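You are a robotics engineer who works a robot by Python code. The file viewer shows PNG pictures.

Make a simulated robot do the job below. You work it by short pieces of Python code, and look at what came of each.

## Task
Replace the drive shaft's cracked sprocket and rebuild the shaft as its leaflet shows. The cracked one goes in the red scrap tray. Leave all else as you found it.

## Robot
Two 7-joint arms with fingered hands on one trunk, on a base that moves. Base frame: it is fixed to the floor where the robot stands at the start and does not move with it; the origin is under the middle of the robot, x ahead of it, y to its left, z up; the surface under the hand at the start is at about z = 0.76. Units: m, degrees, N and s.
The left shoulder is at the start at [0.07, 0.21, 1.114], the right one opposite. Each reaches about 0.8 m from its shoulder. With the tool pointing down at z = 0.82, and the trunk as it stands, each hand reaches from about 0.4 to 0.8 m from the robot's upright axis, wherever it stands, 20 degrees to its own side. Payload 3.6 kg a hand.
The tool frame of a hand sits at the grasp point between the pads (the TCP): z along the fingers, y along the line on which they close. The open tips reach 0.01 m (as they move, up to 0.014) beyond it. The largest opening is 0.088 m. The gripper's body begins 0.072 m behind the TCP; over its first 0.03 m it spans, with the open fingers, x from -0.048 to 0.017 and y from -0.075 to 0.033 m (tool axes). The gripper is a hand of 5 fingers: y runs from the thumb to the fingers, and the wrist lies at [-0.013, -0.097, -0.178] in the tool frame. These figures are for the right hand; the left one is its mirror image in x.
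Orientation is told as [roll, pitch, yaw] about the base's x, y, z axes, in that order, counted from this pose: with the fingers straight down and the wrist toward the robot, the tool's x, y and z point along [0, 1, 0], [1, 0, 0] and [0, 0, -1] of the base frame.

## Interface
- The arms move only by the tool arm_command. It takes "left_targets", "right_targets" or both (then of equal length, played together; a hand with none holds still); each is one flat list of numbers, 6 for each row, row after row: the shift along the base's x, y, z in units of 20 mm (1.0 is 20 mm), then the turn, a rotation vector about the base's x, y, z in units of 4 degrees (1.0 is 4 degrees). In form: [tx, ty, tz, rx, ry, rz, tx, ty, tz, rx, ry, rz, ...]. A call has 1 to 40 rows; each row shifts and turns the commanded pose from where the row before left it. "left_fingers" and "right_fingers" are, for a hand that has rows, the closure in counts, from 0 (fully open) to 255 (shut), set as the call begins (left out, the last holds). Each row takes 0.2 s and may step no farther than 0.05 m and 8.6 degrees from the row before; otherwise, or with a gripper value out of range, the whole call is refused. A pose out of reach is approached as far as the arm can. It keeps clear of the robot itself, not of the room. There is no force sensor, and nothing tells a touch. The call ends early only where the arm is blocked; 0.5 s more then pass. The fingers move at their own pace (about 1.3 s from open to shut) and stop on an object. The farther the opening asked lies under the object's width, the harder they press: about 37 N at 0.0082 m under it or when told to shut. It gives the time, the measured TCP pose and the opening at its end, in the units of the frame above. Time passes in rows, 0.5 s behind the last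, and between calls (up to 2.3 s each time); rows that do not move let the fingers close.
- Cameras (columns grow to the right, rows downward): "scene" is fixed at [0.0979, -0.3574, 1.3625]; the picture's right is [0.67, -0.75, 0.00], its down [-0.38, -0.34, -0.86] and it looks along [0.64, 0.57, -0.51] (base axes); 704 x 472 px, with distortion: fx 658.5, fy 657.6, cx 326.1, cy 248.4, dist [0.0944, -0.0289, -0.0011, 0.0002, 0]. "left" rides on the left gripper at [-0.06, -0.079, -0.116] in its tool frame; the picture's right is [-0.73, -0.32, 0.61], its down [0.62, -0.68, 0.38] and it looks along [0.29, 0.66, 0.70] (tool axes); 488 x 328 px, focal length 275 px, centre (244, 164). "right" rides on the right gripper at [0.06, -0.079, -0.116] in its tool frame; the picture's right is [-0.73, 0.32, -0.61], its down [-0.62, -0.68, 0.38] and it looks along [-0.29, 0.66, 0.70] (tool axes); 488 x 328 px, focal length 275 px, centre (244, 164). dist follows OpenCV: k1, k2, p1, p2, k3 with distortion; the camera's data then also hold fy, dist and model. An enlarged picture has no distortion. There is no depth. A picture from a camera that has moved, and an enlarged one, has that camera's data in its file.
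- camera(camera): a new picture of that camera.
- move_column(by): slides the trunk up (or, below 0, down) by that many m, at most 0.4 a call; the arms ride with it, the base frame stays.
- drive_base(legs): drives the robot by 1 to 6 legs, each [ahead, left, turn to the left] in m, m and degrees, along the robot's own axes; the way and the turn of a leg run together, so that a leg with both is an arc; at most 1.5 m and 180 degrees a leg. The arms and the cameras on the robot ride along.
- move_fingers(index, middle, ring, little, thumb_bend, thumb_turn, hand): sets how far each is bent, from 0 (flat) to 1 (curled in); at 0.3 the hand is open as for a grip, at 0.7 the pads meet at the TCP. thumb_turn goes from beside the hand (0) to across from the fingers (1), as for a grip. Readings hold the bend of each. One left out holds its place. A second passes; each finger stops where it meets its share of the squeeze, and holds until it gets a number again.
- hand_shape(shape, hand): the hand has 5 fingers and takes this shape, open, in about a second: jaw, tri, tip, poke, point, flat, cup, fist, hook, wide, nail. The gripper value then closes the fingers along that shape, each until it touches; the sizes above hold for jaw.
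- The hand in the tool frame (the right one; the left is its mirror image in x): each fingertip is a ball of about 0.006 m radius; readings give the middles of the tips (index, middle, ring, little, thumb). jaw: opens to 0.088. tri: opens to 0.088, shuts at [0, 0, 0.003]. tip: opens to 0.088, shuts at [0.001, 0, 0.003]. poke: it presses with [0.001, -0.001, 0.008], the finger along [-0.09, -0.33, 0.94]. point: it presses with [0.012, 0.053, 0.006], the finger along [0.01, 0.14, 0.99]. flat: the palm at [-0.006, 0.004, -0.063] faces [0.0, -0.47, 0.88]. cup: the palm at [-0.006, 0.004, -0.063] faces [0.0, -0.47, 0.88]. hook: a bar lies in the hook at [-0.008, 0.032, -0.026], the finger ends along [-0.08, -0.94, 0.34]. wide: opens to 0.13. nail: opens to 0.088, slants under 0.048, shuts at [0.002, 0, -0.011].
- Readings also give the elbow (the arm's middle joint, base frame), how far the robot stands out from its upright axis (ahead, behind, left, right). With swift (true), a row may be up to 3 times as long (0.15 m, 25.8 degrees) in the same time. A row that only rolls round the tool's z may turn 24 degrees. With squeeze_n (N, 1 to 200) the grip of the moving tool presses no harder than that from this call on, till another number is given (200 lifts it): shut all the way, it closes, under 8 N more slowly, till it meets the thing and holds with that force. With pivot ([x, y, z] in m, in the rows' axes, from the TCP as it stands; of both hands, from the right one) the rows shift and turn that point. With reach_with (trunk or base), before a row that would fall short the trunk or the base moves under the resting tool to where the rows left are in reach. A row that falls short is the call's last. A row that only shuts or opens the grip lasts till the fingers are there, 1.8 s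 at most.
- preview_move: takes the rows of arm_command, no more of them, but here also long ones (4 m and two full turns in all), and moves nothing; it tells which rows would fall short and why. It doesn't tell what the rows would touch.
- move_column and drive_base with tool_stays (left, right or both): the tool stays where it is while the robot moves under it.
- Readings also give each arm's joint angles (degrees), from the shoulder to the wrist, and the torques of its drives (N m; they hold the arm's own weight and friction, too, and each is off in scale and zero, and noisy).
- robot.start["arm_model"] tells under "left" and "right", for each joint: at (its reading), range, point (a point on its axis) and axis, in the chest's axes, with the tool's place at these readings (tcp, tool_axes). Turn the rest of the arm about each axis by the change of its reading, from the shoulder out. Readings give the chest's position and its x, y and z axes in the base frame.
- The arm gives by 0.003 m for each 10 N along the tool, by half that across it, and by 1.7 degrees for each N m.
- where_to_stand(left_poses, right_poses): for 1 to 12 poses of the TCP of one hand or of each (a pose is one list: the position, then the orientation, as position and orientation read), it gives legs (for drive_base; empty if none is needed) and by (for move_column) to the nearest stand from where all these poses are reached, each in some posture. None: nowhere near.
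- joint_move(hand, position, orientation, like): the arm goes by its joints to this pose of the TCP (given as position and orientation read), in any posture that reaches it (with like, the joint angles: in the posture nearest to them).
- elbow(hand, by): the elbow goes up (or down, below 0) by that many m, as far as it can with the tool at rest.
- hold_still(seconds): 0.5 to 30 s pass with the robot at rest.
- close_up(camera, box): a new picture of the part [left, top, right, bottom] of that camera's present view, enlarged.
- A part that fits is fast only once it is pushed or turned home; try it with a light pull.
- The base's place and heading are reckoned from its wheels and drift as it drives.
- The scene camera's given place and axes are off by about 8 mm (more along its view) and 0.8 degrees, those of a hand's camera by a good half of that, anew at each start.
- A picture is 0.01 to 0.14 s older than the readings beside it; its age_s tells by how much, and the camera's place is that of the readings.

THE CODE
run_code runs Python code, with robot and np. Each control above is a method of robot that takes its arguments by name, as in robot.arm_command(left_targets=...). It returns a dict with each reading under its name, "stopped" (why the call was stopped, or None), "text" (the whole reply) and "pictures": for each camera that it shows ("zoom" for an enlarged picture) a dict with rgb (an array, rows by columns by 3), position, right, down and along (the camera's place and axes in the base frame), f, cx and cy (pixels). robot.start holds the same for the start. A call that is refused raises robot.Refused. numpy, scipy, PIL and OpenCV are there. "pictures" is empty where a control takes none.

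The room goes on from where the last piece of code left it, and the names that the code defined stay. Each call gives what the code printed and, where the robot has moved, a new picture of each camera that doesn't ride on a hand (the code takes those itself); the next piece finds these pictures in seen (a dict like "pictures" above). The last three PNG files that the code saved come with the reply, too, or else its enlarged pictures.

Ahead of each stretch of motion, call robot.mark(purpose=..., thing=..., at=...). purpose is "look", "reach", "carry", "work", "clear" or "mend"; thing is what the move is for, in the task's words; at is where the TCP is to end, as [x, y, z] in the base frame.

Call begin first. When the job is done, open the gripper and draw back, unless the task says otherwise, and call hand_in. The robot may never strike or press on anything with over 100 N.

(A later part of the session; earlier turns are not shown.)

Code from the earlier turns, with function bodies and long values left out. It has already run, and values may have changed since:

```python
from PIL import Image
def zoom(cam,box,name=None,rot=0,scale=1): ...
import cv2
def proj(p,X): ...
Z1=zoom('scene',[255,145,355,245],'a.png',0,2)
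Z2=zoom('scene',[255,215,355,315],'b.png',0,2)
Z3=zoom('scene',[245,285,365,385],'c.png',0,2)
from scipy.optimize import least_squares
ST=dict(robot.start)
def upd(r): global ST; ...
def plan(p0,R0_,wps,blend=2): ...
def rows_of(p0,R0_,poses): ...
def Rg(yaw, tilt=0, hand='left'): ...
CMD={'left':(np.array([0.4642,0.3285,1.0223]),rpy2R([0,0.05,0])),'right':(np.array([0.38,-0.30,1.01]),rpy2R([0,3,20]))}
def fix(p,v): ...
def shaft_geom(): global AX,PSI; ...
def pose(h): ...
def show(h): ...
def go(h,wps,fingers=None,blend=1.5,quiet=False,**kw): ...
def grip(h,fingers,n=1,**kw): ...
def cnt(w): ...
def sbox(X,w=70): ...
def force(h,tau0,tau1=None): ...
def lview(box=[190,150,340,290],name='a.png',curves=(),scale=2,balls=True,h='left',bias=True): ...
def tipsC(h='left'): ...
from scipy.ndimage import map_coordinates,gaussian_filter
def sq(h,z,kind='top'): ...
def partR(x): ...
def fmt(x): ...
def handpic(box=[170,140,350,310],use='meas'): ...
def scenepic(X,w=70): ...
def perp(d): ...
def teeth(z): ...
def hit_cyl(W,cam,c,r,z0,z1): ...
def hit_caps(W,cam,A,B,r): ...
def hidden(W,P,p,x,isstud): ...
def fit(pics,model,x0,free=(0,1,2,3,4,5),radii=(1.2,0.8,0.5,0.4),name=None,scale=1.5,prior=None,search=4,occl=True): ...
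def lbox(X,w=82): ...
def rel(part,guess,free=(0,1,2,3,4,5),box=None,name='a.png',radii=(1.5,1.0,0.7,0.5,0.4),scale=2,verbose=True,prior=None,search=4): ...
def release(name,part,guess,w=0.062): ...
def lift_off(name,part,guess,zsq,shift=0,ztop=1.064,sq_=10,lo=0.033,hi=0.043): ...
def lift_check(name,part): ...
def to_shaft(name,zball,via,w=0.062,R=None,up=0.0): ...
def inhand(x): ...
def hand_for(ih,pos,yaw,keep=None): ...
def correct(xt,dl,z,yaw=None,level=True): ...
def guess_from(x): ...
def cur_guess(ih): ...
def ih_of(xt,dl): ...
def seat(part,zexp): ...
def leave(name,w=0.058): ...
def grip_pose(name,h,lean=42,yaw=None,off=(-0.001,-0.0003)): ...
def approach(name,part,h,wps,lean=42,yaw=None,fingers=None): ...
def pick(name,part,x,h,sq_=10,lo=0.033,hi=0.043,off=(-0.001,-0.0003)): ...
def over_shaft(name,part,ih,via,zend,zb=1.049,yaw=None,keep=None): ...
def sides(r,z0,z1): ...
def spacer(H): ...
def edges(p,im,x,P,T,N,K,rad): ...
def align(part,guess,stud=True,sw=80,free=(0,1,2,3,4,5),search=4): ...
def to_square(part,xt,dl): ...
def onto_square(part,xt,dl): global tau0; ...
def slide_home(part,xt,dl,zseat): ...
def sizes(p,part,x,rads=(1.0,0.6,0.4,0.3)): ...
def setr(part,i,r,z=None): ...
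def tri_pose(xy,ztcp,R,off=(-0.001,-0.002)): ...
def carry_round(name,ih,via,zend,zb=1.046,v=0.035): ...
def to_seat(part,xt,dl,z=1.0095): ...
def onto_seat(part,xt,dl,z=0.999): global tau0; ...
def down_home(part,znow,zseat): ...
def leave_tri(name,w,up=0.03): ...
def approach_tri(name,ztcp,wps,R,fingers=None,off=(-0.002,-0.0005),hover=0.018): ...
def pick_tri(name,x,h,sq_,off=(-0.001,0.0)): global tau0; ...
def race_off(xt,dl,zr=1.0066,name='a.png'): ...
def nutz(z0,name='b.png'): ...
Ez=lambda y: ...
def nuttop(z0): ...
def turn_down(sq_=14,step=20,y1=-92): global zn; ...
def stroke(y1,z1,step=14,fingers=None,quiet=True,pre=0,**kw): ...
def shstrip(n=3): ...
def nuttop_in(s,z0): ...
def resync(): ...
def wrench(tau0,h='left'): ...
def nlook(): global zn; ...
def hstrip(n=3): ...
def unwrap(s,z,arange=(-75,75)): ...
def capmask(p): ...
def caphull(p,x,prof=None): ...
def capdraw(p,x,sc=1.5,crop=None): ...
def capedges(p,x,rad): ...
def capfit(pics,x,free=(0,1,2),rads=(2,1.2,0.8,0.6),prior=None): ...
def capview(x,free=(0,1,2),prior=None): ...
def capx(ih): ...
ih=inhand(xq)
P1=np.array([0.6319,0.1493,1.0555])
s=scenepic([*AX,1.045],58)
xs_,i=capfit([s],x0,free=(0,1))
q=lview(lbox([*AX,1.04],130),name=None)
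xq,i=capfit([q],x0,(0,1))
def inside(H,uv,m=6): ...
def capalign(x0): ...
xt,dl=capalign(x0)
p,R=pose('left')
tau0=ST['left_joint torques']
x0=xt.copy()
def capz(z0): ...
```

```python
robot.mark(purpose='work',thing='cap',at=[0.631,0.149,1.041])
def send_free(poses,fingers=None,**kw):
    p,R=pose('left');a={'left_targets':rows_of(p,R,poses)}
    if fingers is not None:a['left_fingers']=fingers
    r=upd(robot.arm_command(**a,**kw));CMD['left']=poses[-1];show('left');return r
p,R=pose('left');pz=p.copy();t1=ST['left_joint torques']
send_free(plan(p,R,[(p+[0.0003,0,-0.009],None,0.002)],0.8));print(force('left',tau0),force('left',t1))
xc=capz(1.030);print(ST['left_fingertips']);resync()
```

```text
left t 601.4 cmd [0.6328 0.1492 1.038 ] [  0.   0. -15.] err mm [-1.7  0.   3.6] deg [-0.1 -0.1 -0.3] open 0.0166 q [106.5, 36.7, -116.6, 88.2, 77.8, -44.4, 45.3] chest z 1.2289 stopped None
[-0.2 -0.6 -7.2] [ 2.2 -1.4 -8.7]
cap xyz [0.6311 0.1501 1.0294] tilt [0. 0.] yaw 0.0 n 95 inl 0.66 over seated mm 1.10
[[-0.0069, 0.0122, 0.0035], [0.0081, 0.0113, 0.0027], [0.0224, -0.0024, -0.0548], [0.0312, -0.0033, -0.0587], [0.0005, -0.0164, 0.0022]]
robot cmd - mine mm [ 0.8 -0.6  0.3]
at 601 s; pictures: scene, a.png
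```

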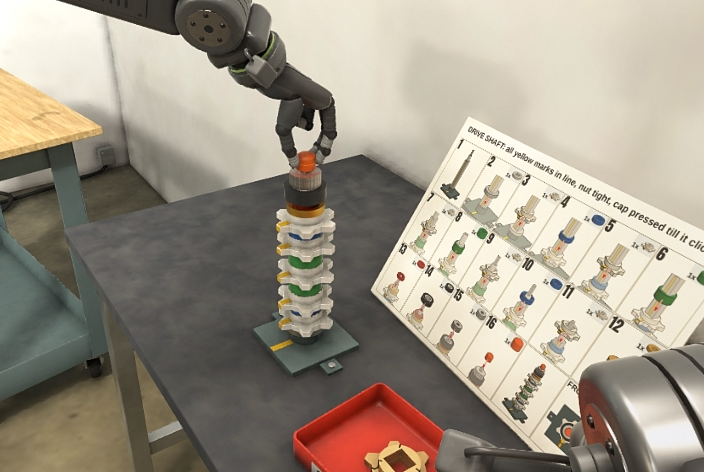

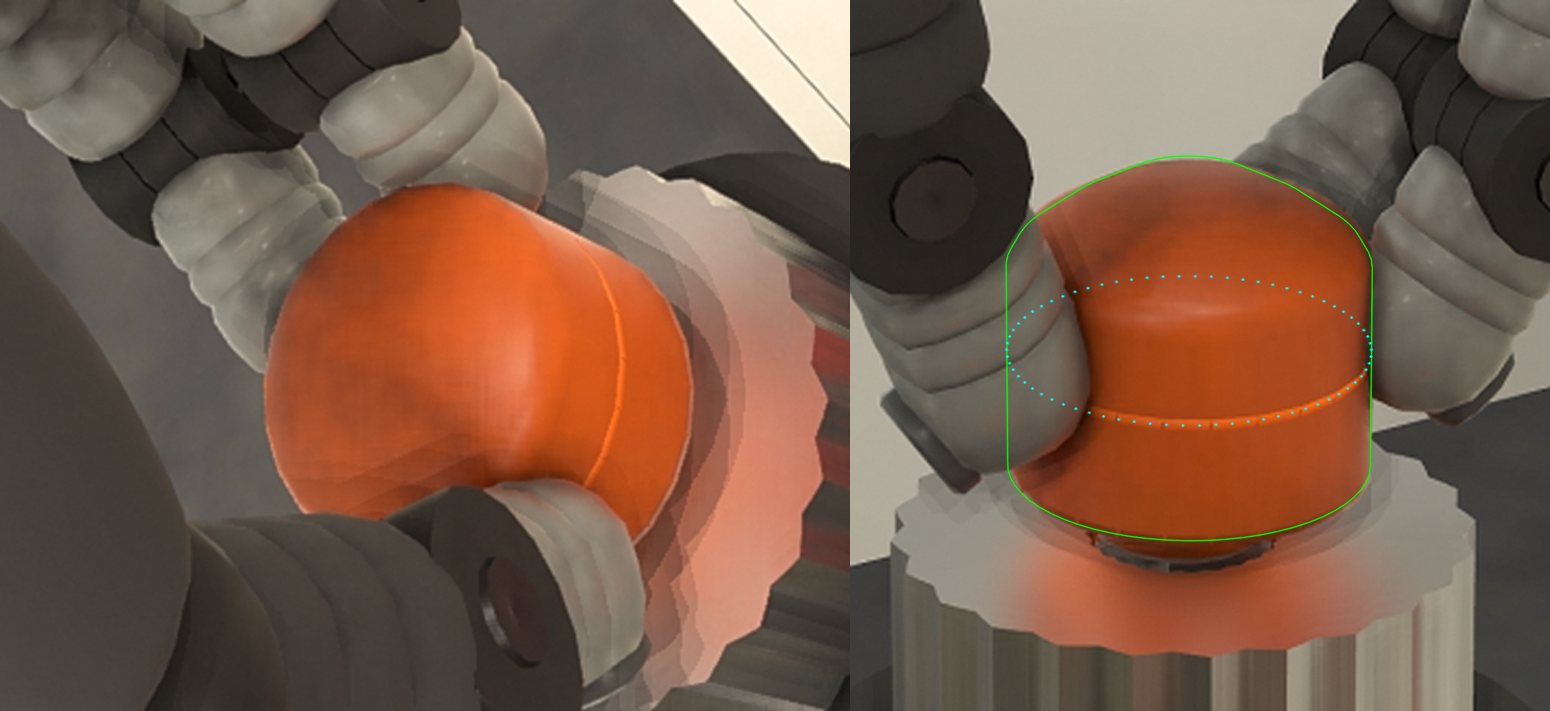

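```python
p,R=pose('left')
send_free(plan(p,R,[(p+[-0.0004,0.0004,-0.005],None,0.0017)],0.8));print(force('left',tau0),force('left',t1))
xc=capz(1.029);print(ST['left_fingertips']);resync()
```

```text
left t 602.4 cmd [0.6324 0.1496 1.033 ] [  0.   0. -15.] err mm [-0.8 -0.2  8.4] deg [-0.2 -0.3 -0.3] open 0.016 q [106.2, 36.8, -116.6, 88.2, 77.3, -44.1, 45.5] chest z 1.2309 stopped None
[ -1.   -2.6 -14.3] [  1.4  -3.5 -15.8]
cap xyz [0.6309 0.1505 1.0284] tilt [0. 0.] yaw 0.0 n 103 inl 0.65 over seated mm 0.12
[[-0.0069, 0.0122, 0.0035], [0.0081, 0.0113, 0.0027], [0.0224, -0.0024, -0.0548], [0.0312, -0.0033, -0.0587], [-0.0007, -0.017, 0.0026]]
robot cmd - mine mm [ 0.9 -0.6  0.4]
at 602 s; pictures: scene, a.png
```

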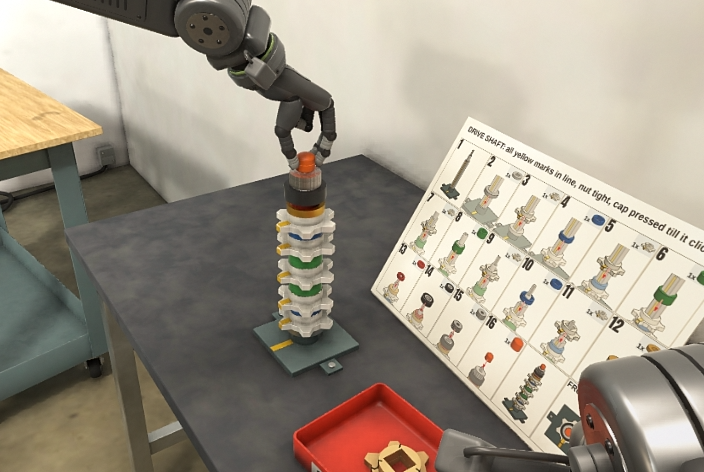

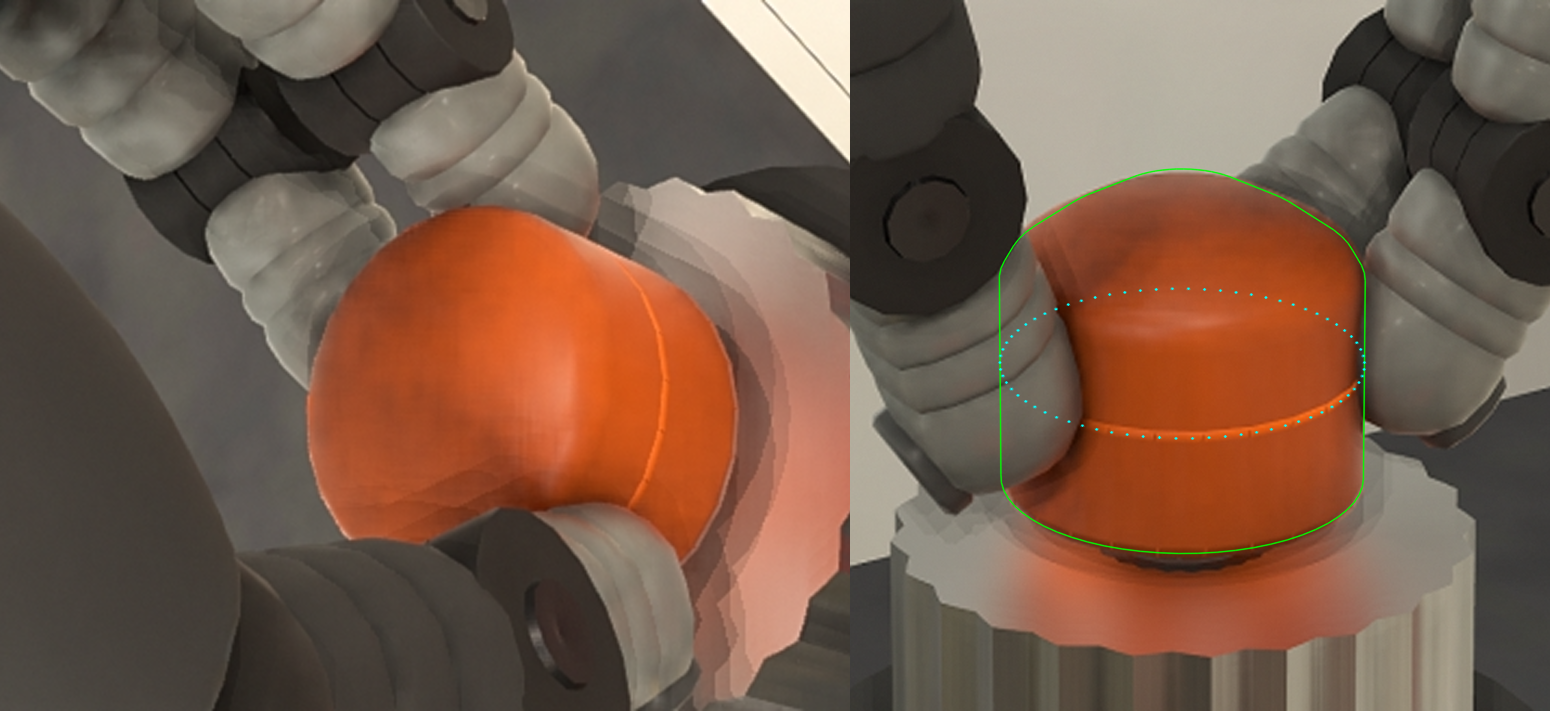

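```python
p,R=pose('left')
send_free(plan(p,R,[(p+[0,0,0.008],None,0.004),(p+[0,0,0.0112],None,0.0015)],0.8));print(force('left',tau0),force('left',t1))
xc=capz(1.0286);print(ST['left_fingertips'],ST['left_position']);resync()
```

```text
left t 604.0 cmd [0.6324 0.1496 1.0442] [  0.   0. -15.] err mm [-1.3 -0.2 -1.6] deg [-0.1  0.1 -0.2] open 0.0149 q [106.6, 37.0, -116.3, 88.7, 77.6, -45.0, 45.4] chest z 1.2301 stopped None
[-1.5 -0.3  6.1] [ 0.8 -1.2  4.6]
cap xyz [0.6309 0.1505 1.0284] tilt [0. 0.] yaw 0.0 n 107 inl 0.66 over seated mm 0.11
[[-0.0074, 0.012, 0.0026], [0.0077, 0.0121, 0.0036], [0.0224, -0.0024, -0.0548], [0.0312, -0.0033, -0.0587], [-0.0007, -0.017, 0.0026]] [0.6311, 0.1494, 1.0426]
robot cmd - mine mm [ 0.9 -0.8 -0. ]
at 604 s; pictures: scene, a.png
```

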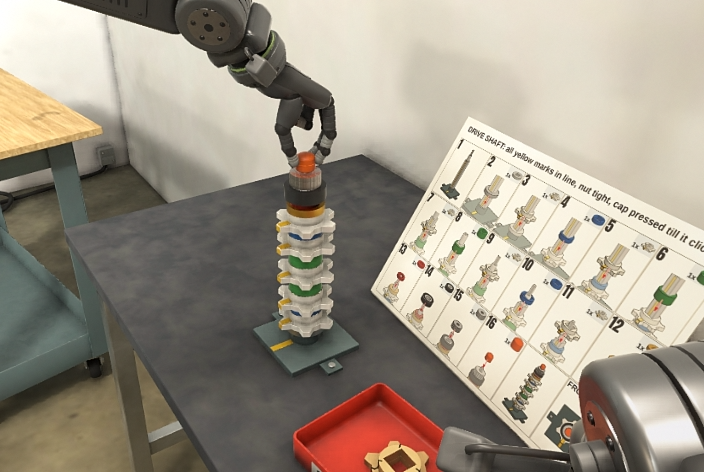

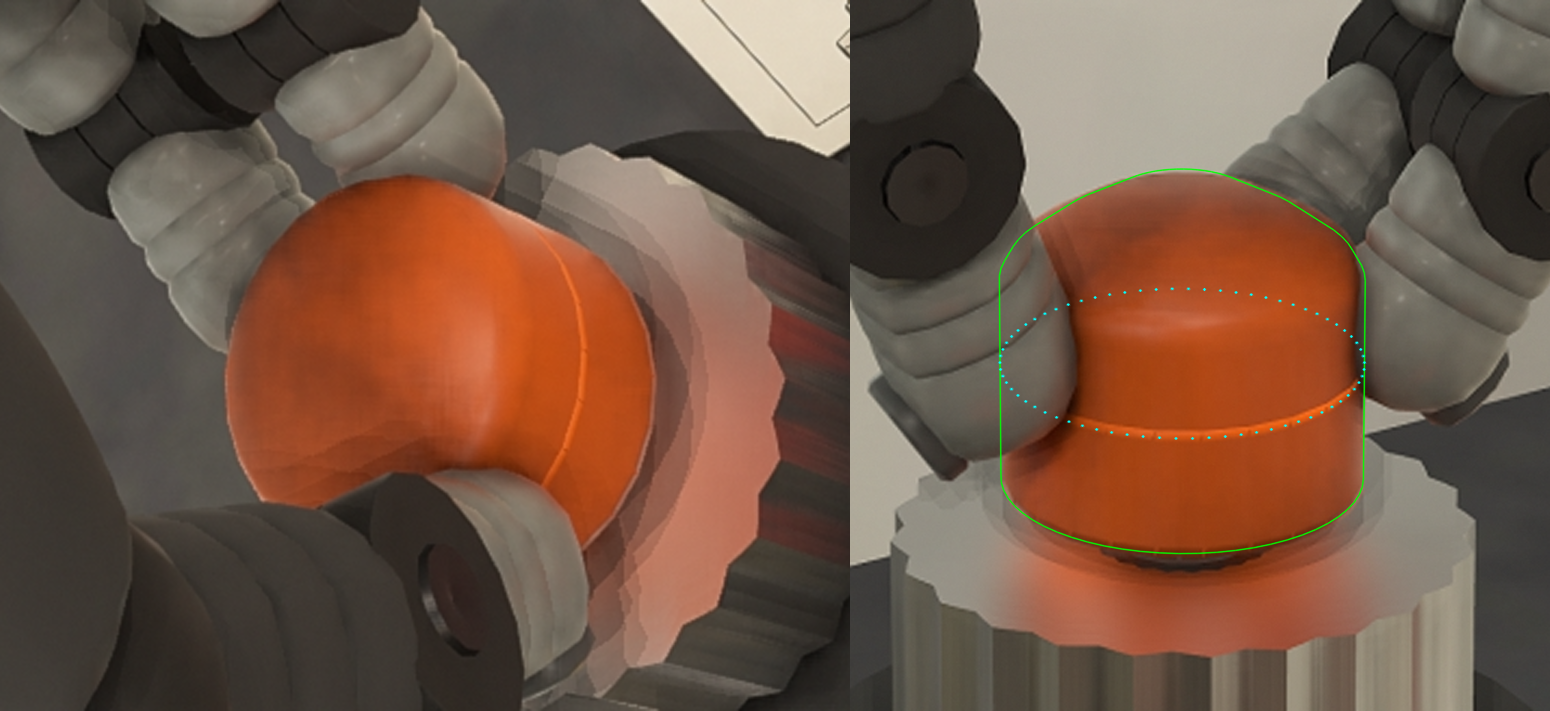

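```python
p,R=pose('left');robot.mark(purpose='clear',thing='cap',at=[0.48,0.30,1.10])
grip('left',cnt(0.045),quiet=True)
go('left',[(p+[0,0,0.035],None,0.018),([0.58,0.21,1.10],Rg(-10,0),0.035),([0.48,0.30,1.10],Rg(5,0))],fingers=0)
def cmp_old(old,n):
    new=scenepic(n,130)
    o=fix(old,'S');H,W=new['rgb'].shape[:2];u,v=np.meshgrid(np.arange(W)+0.5,np.arange(H)+0.5)
    D=new['along']+((u-new['cx'])/new['f'])[...,None]*new['right']+((v-new['cy'])/new['f'])[...,None]*new['down']
    return new,o
L=[]
for old,zc in((Z1,1.0),(Z2,0.905),(Z3,0.81)):
    o=fix(old,'S');box=sbox([*AX,zc],150);new=fix(zoom('scene',box),'S')
    zz,ss=np.meshgrid(np.linspace(zc+0.055,zc-0.055,330),np.linspace(-0.05,0.05,300),indexing='ij')
    v=o['position'][:2]-AX;v/=np.linalg.norm(v);rt=np.array([-v[1],v[0]])
    X=np.stack([AX[0]+ss*rt[0],AX[1]+ss*rt[1],zz],-1).reshape(-1,3);row=[]
    for pic in(o,new):
        uv=proj(pic,X).reshape(330,300,2).astype(np.float32)-0.5
        row.append(cv2.remap(np.asarray(pic['rgb']).astype(np.uint8),uv[...,0],uv[...,1],cv2.INTER_CUBIC))
    L.append(np.hstack(row))
Image.fromarray(np.vstack(L)).save('cmp.png')
s=fix(zoom('scene',[280,370,480,472]),'S');Image.fromarray(np.asarray(s['rgb']).astype(np.uint8)).save('tray.png')
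s=fix(zoom('scene',[360,105,704,472]),'S');Image.fromarray(np.asarray(s['rgb']).astype(np.uint8)).save('leaf.png')
```

```text
left t 608.6 cmd [0.48 0.3  1.1 ] [0. 0. 5.] err mm [-1.9  0.2 -0.2] deg [-0.1 -0.  -0.1] open 0.0879 q [125.6, 75.5, -119.8, 125.5, 68.6, -67.6, 59.1] chest z 1.2307 stopped None
at 609 s; pictures: scene, cmp.png, tray.png, leaf.png
```

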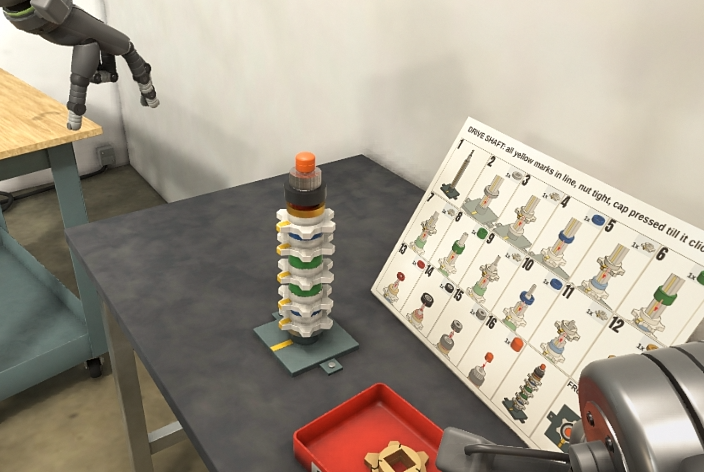

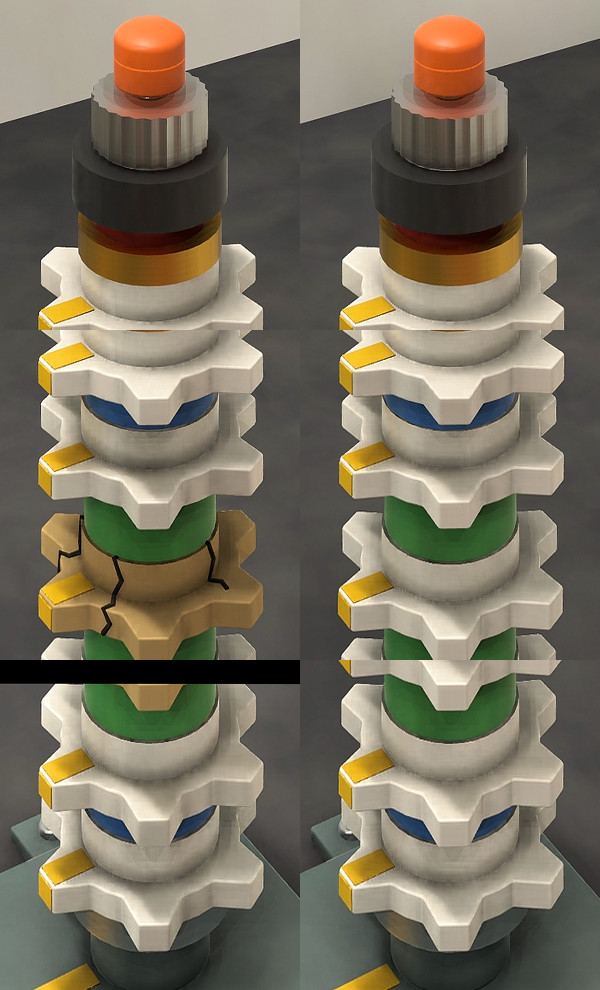

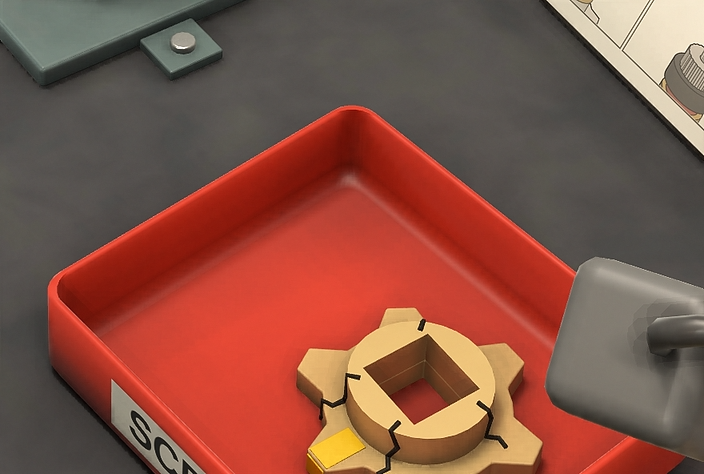

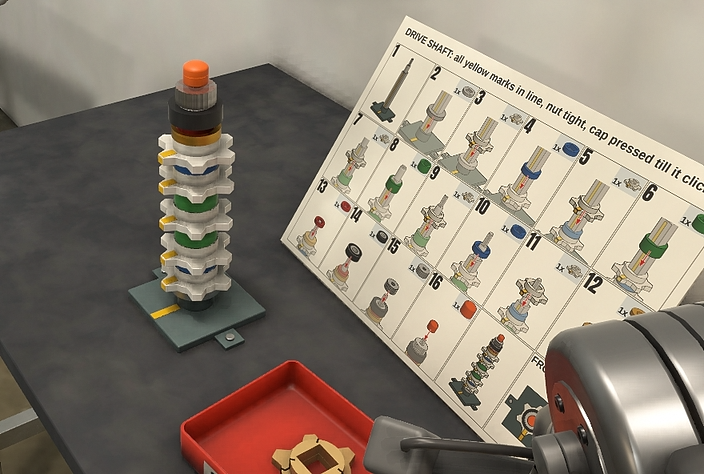

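Request:
hand_in()

```text
Handed in.
```

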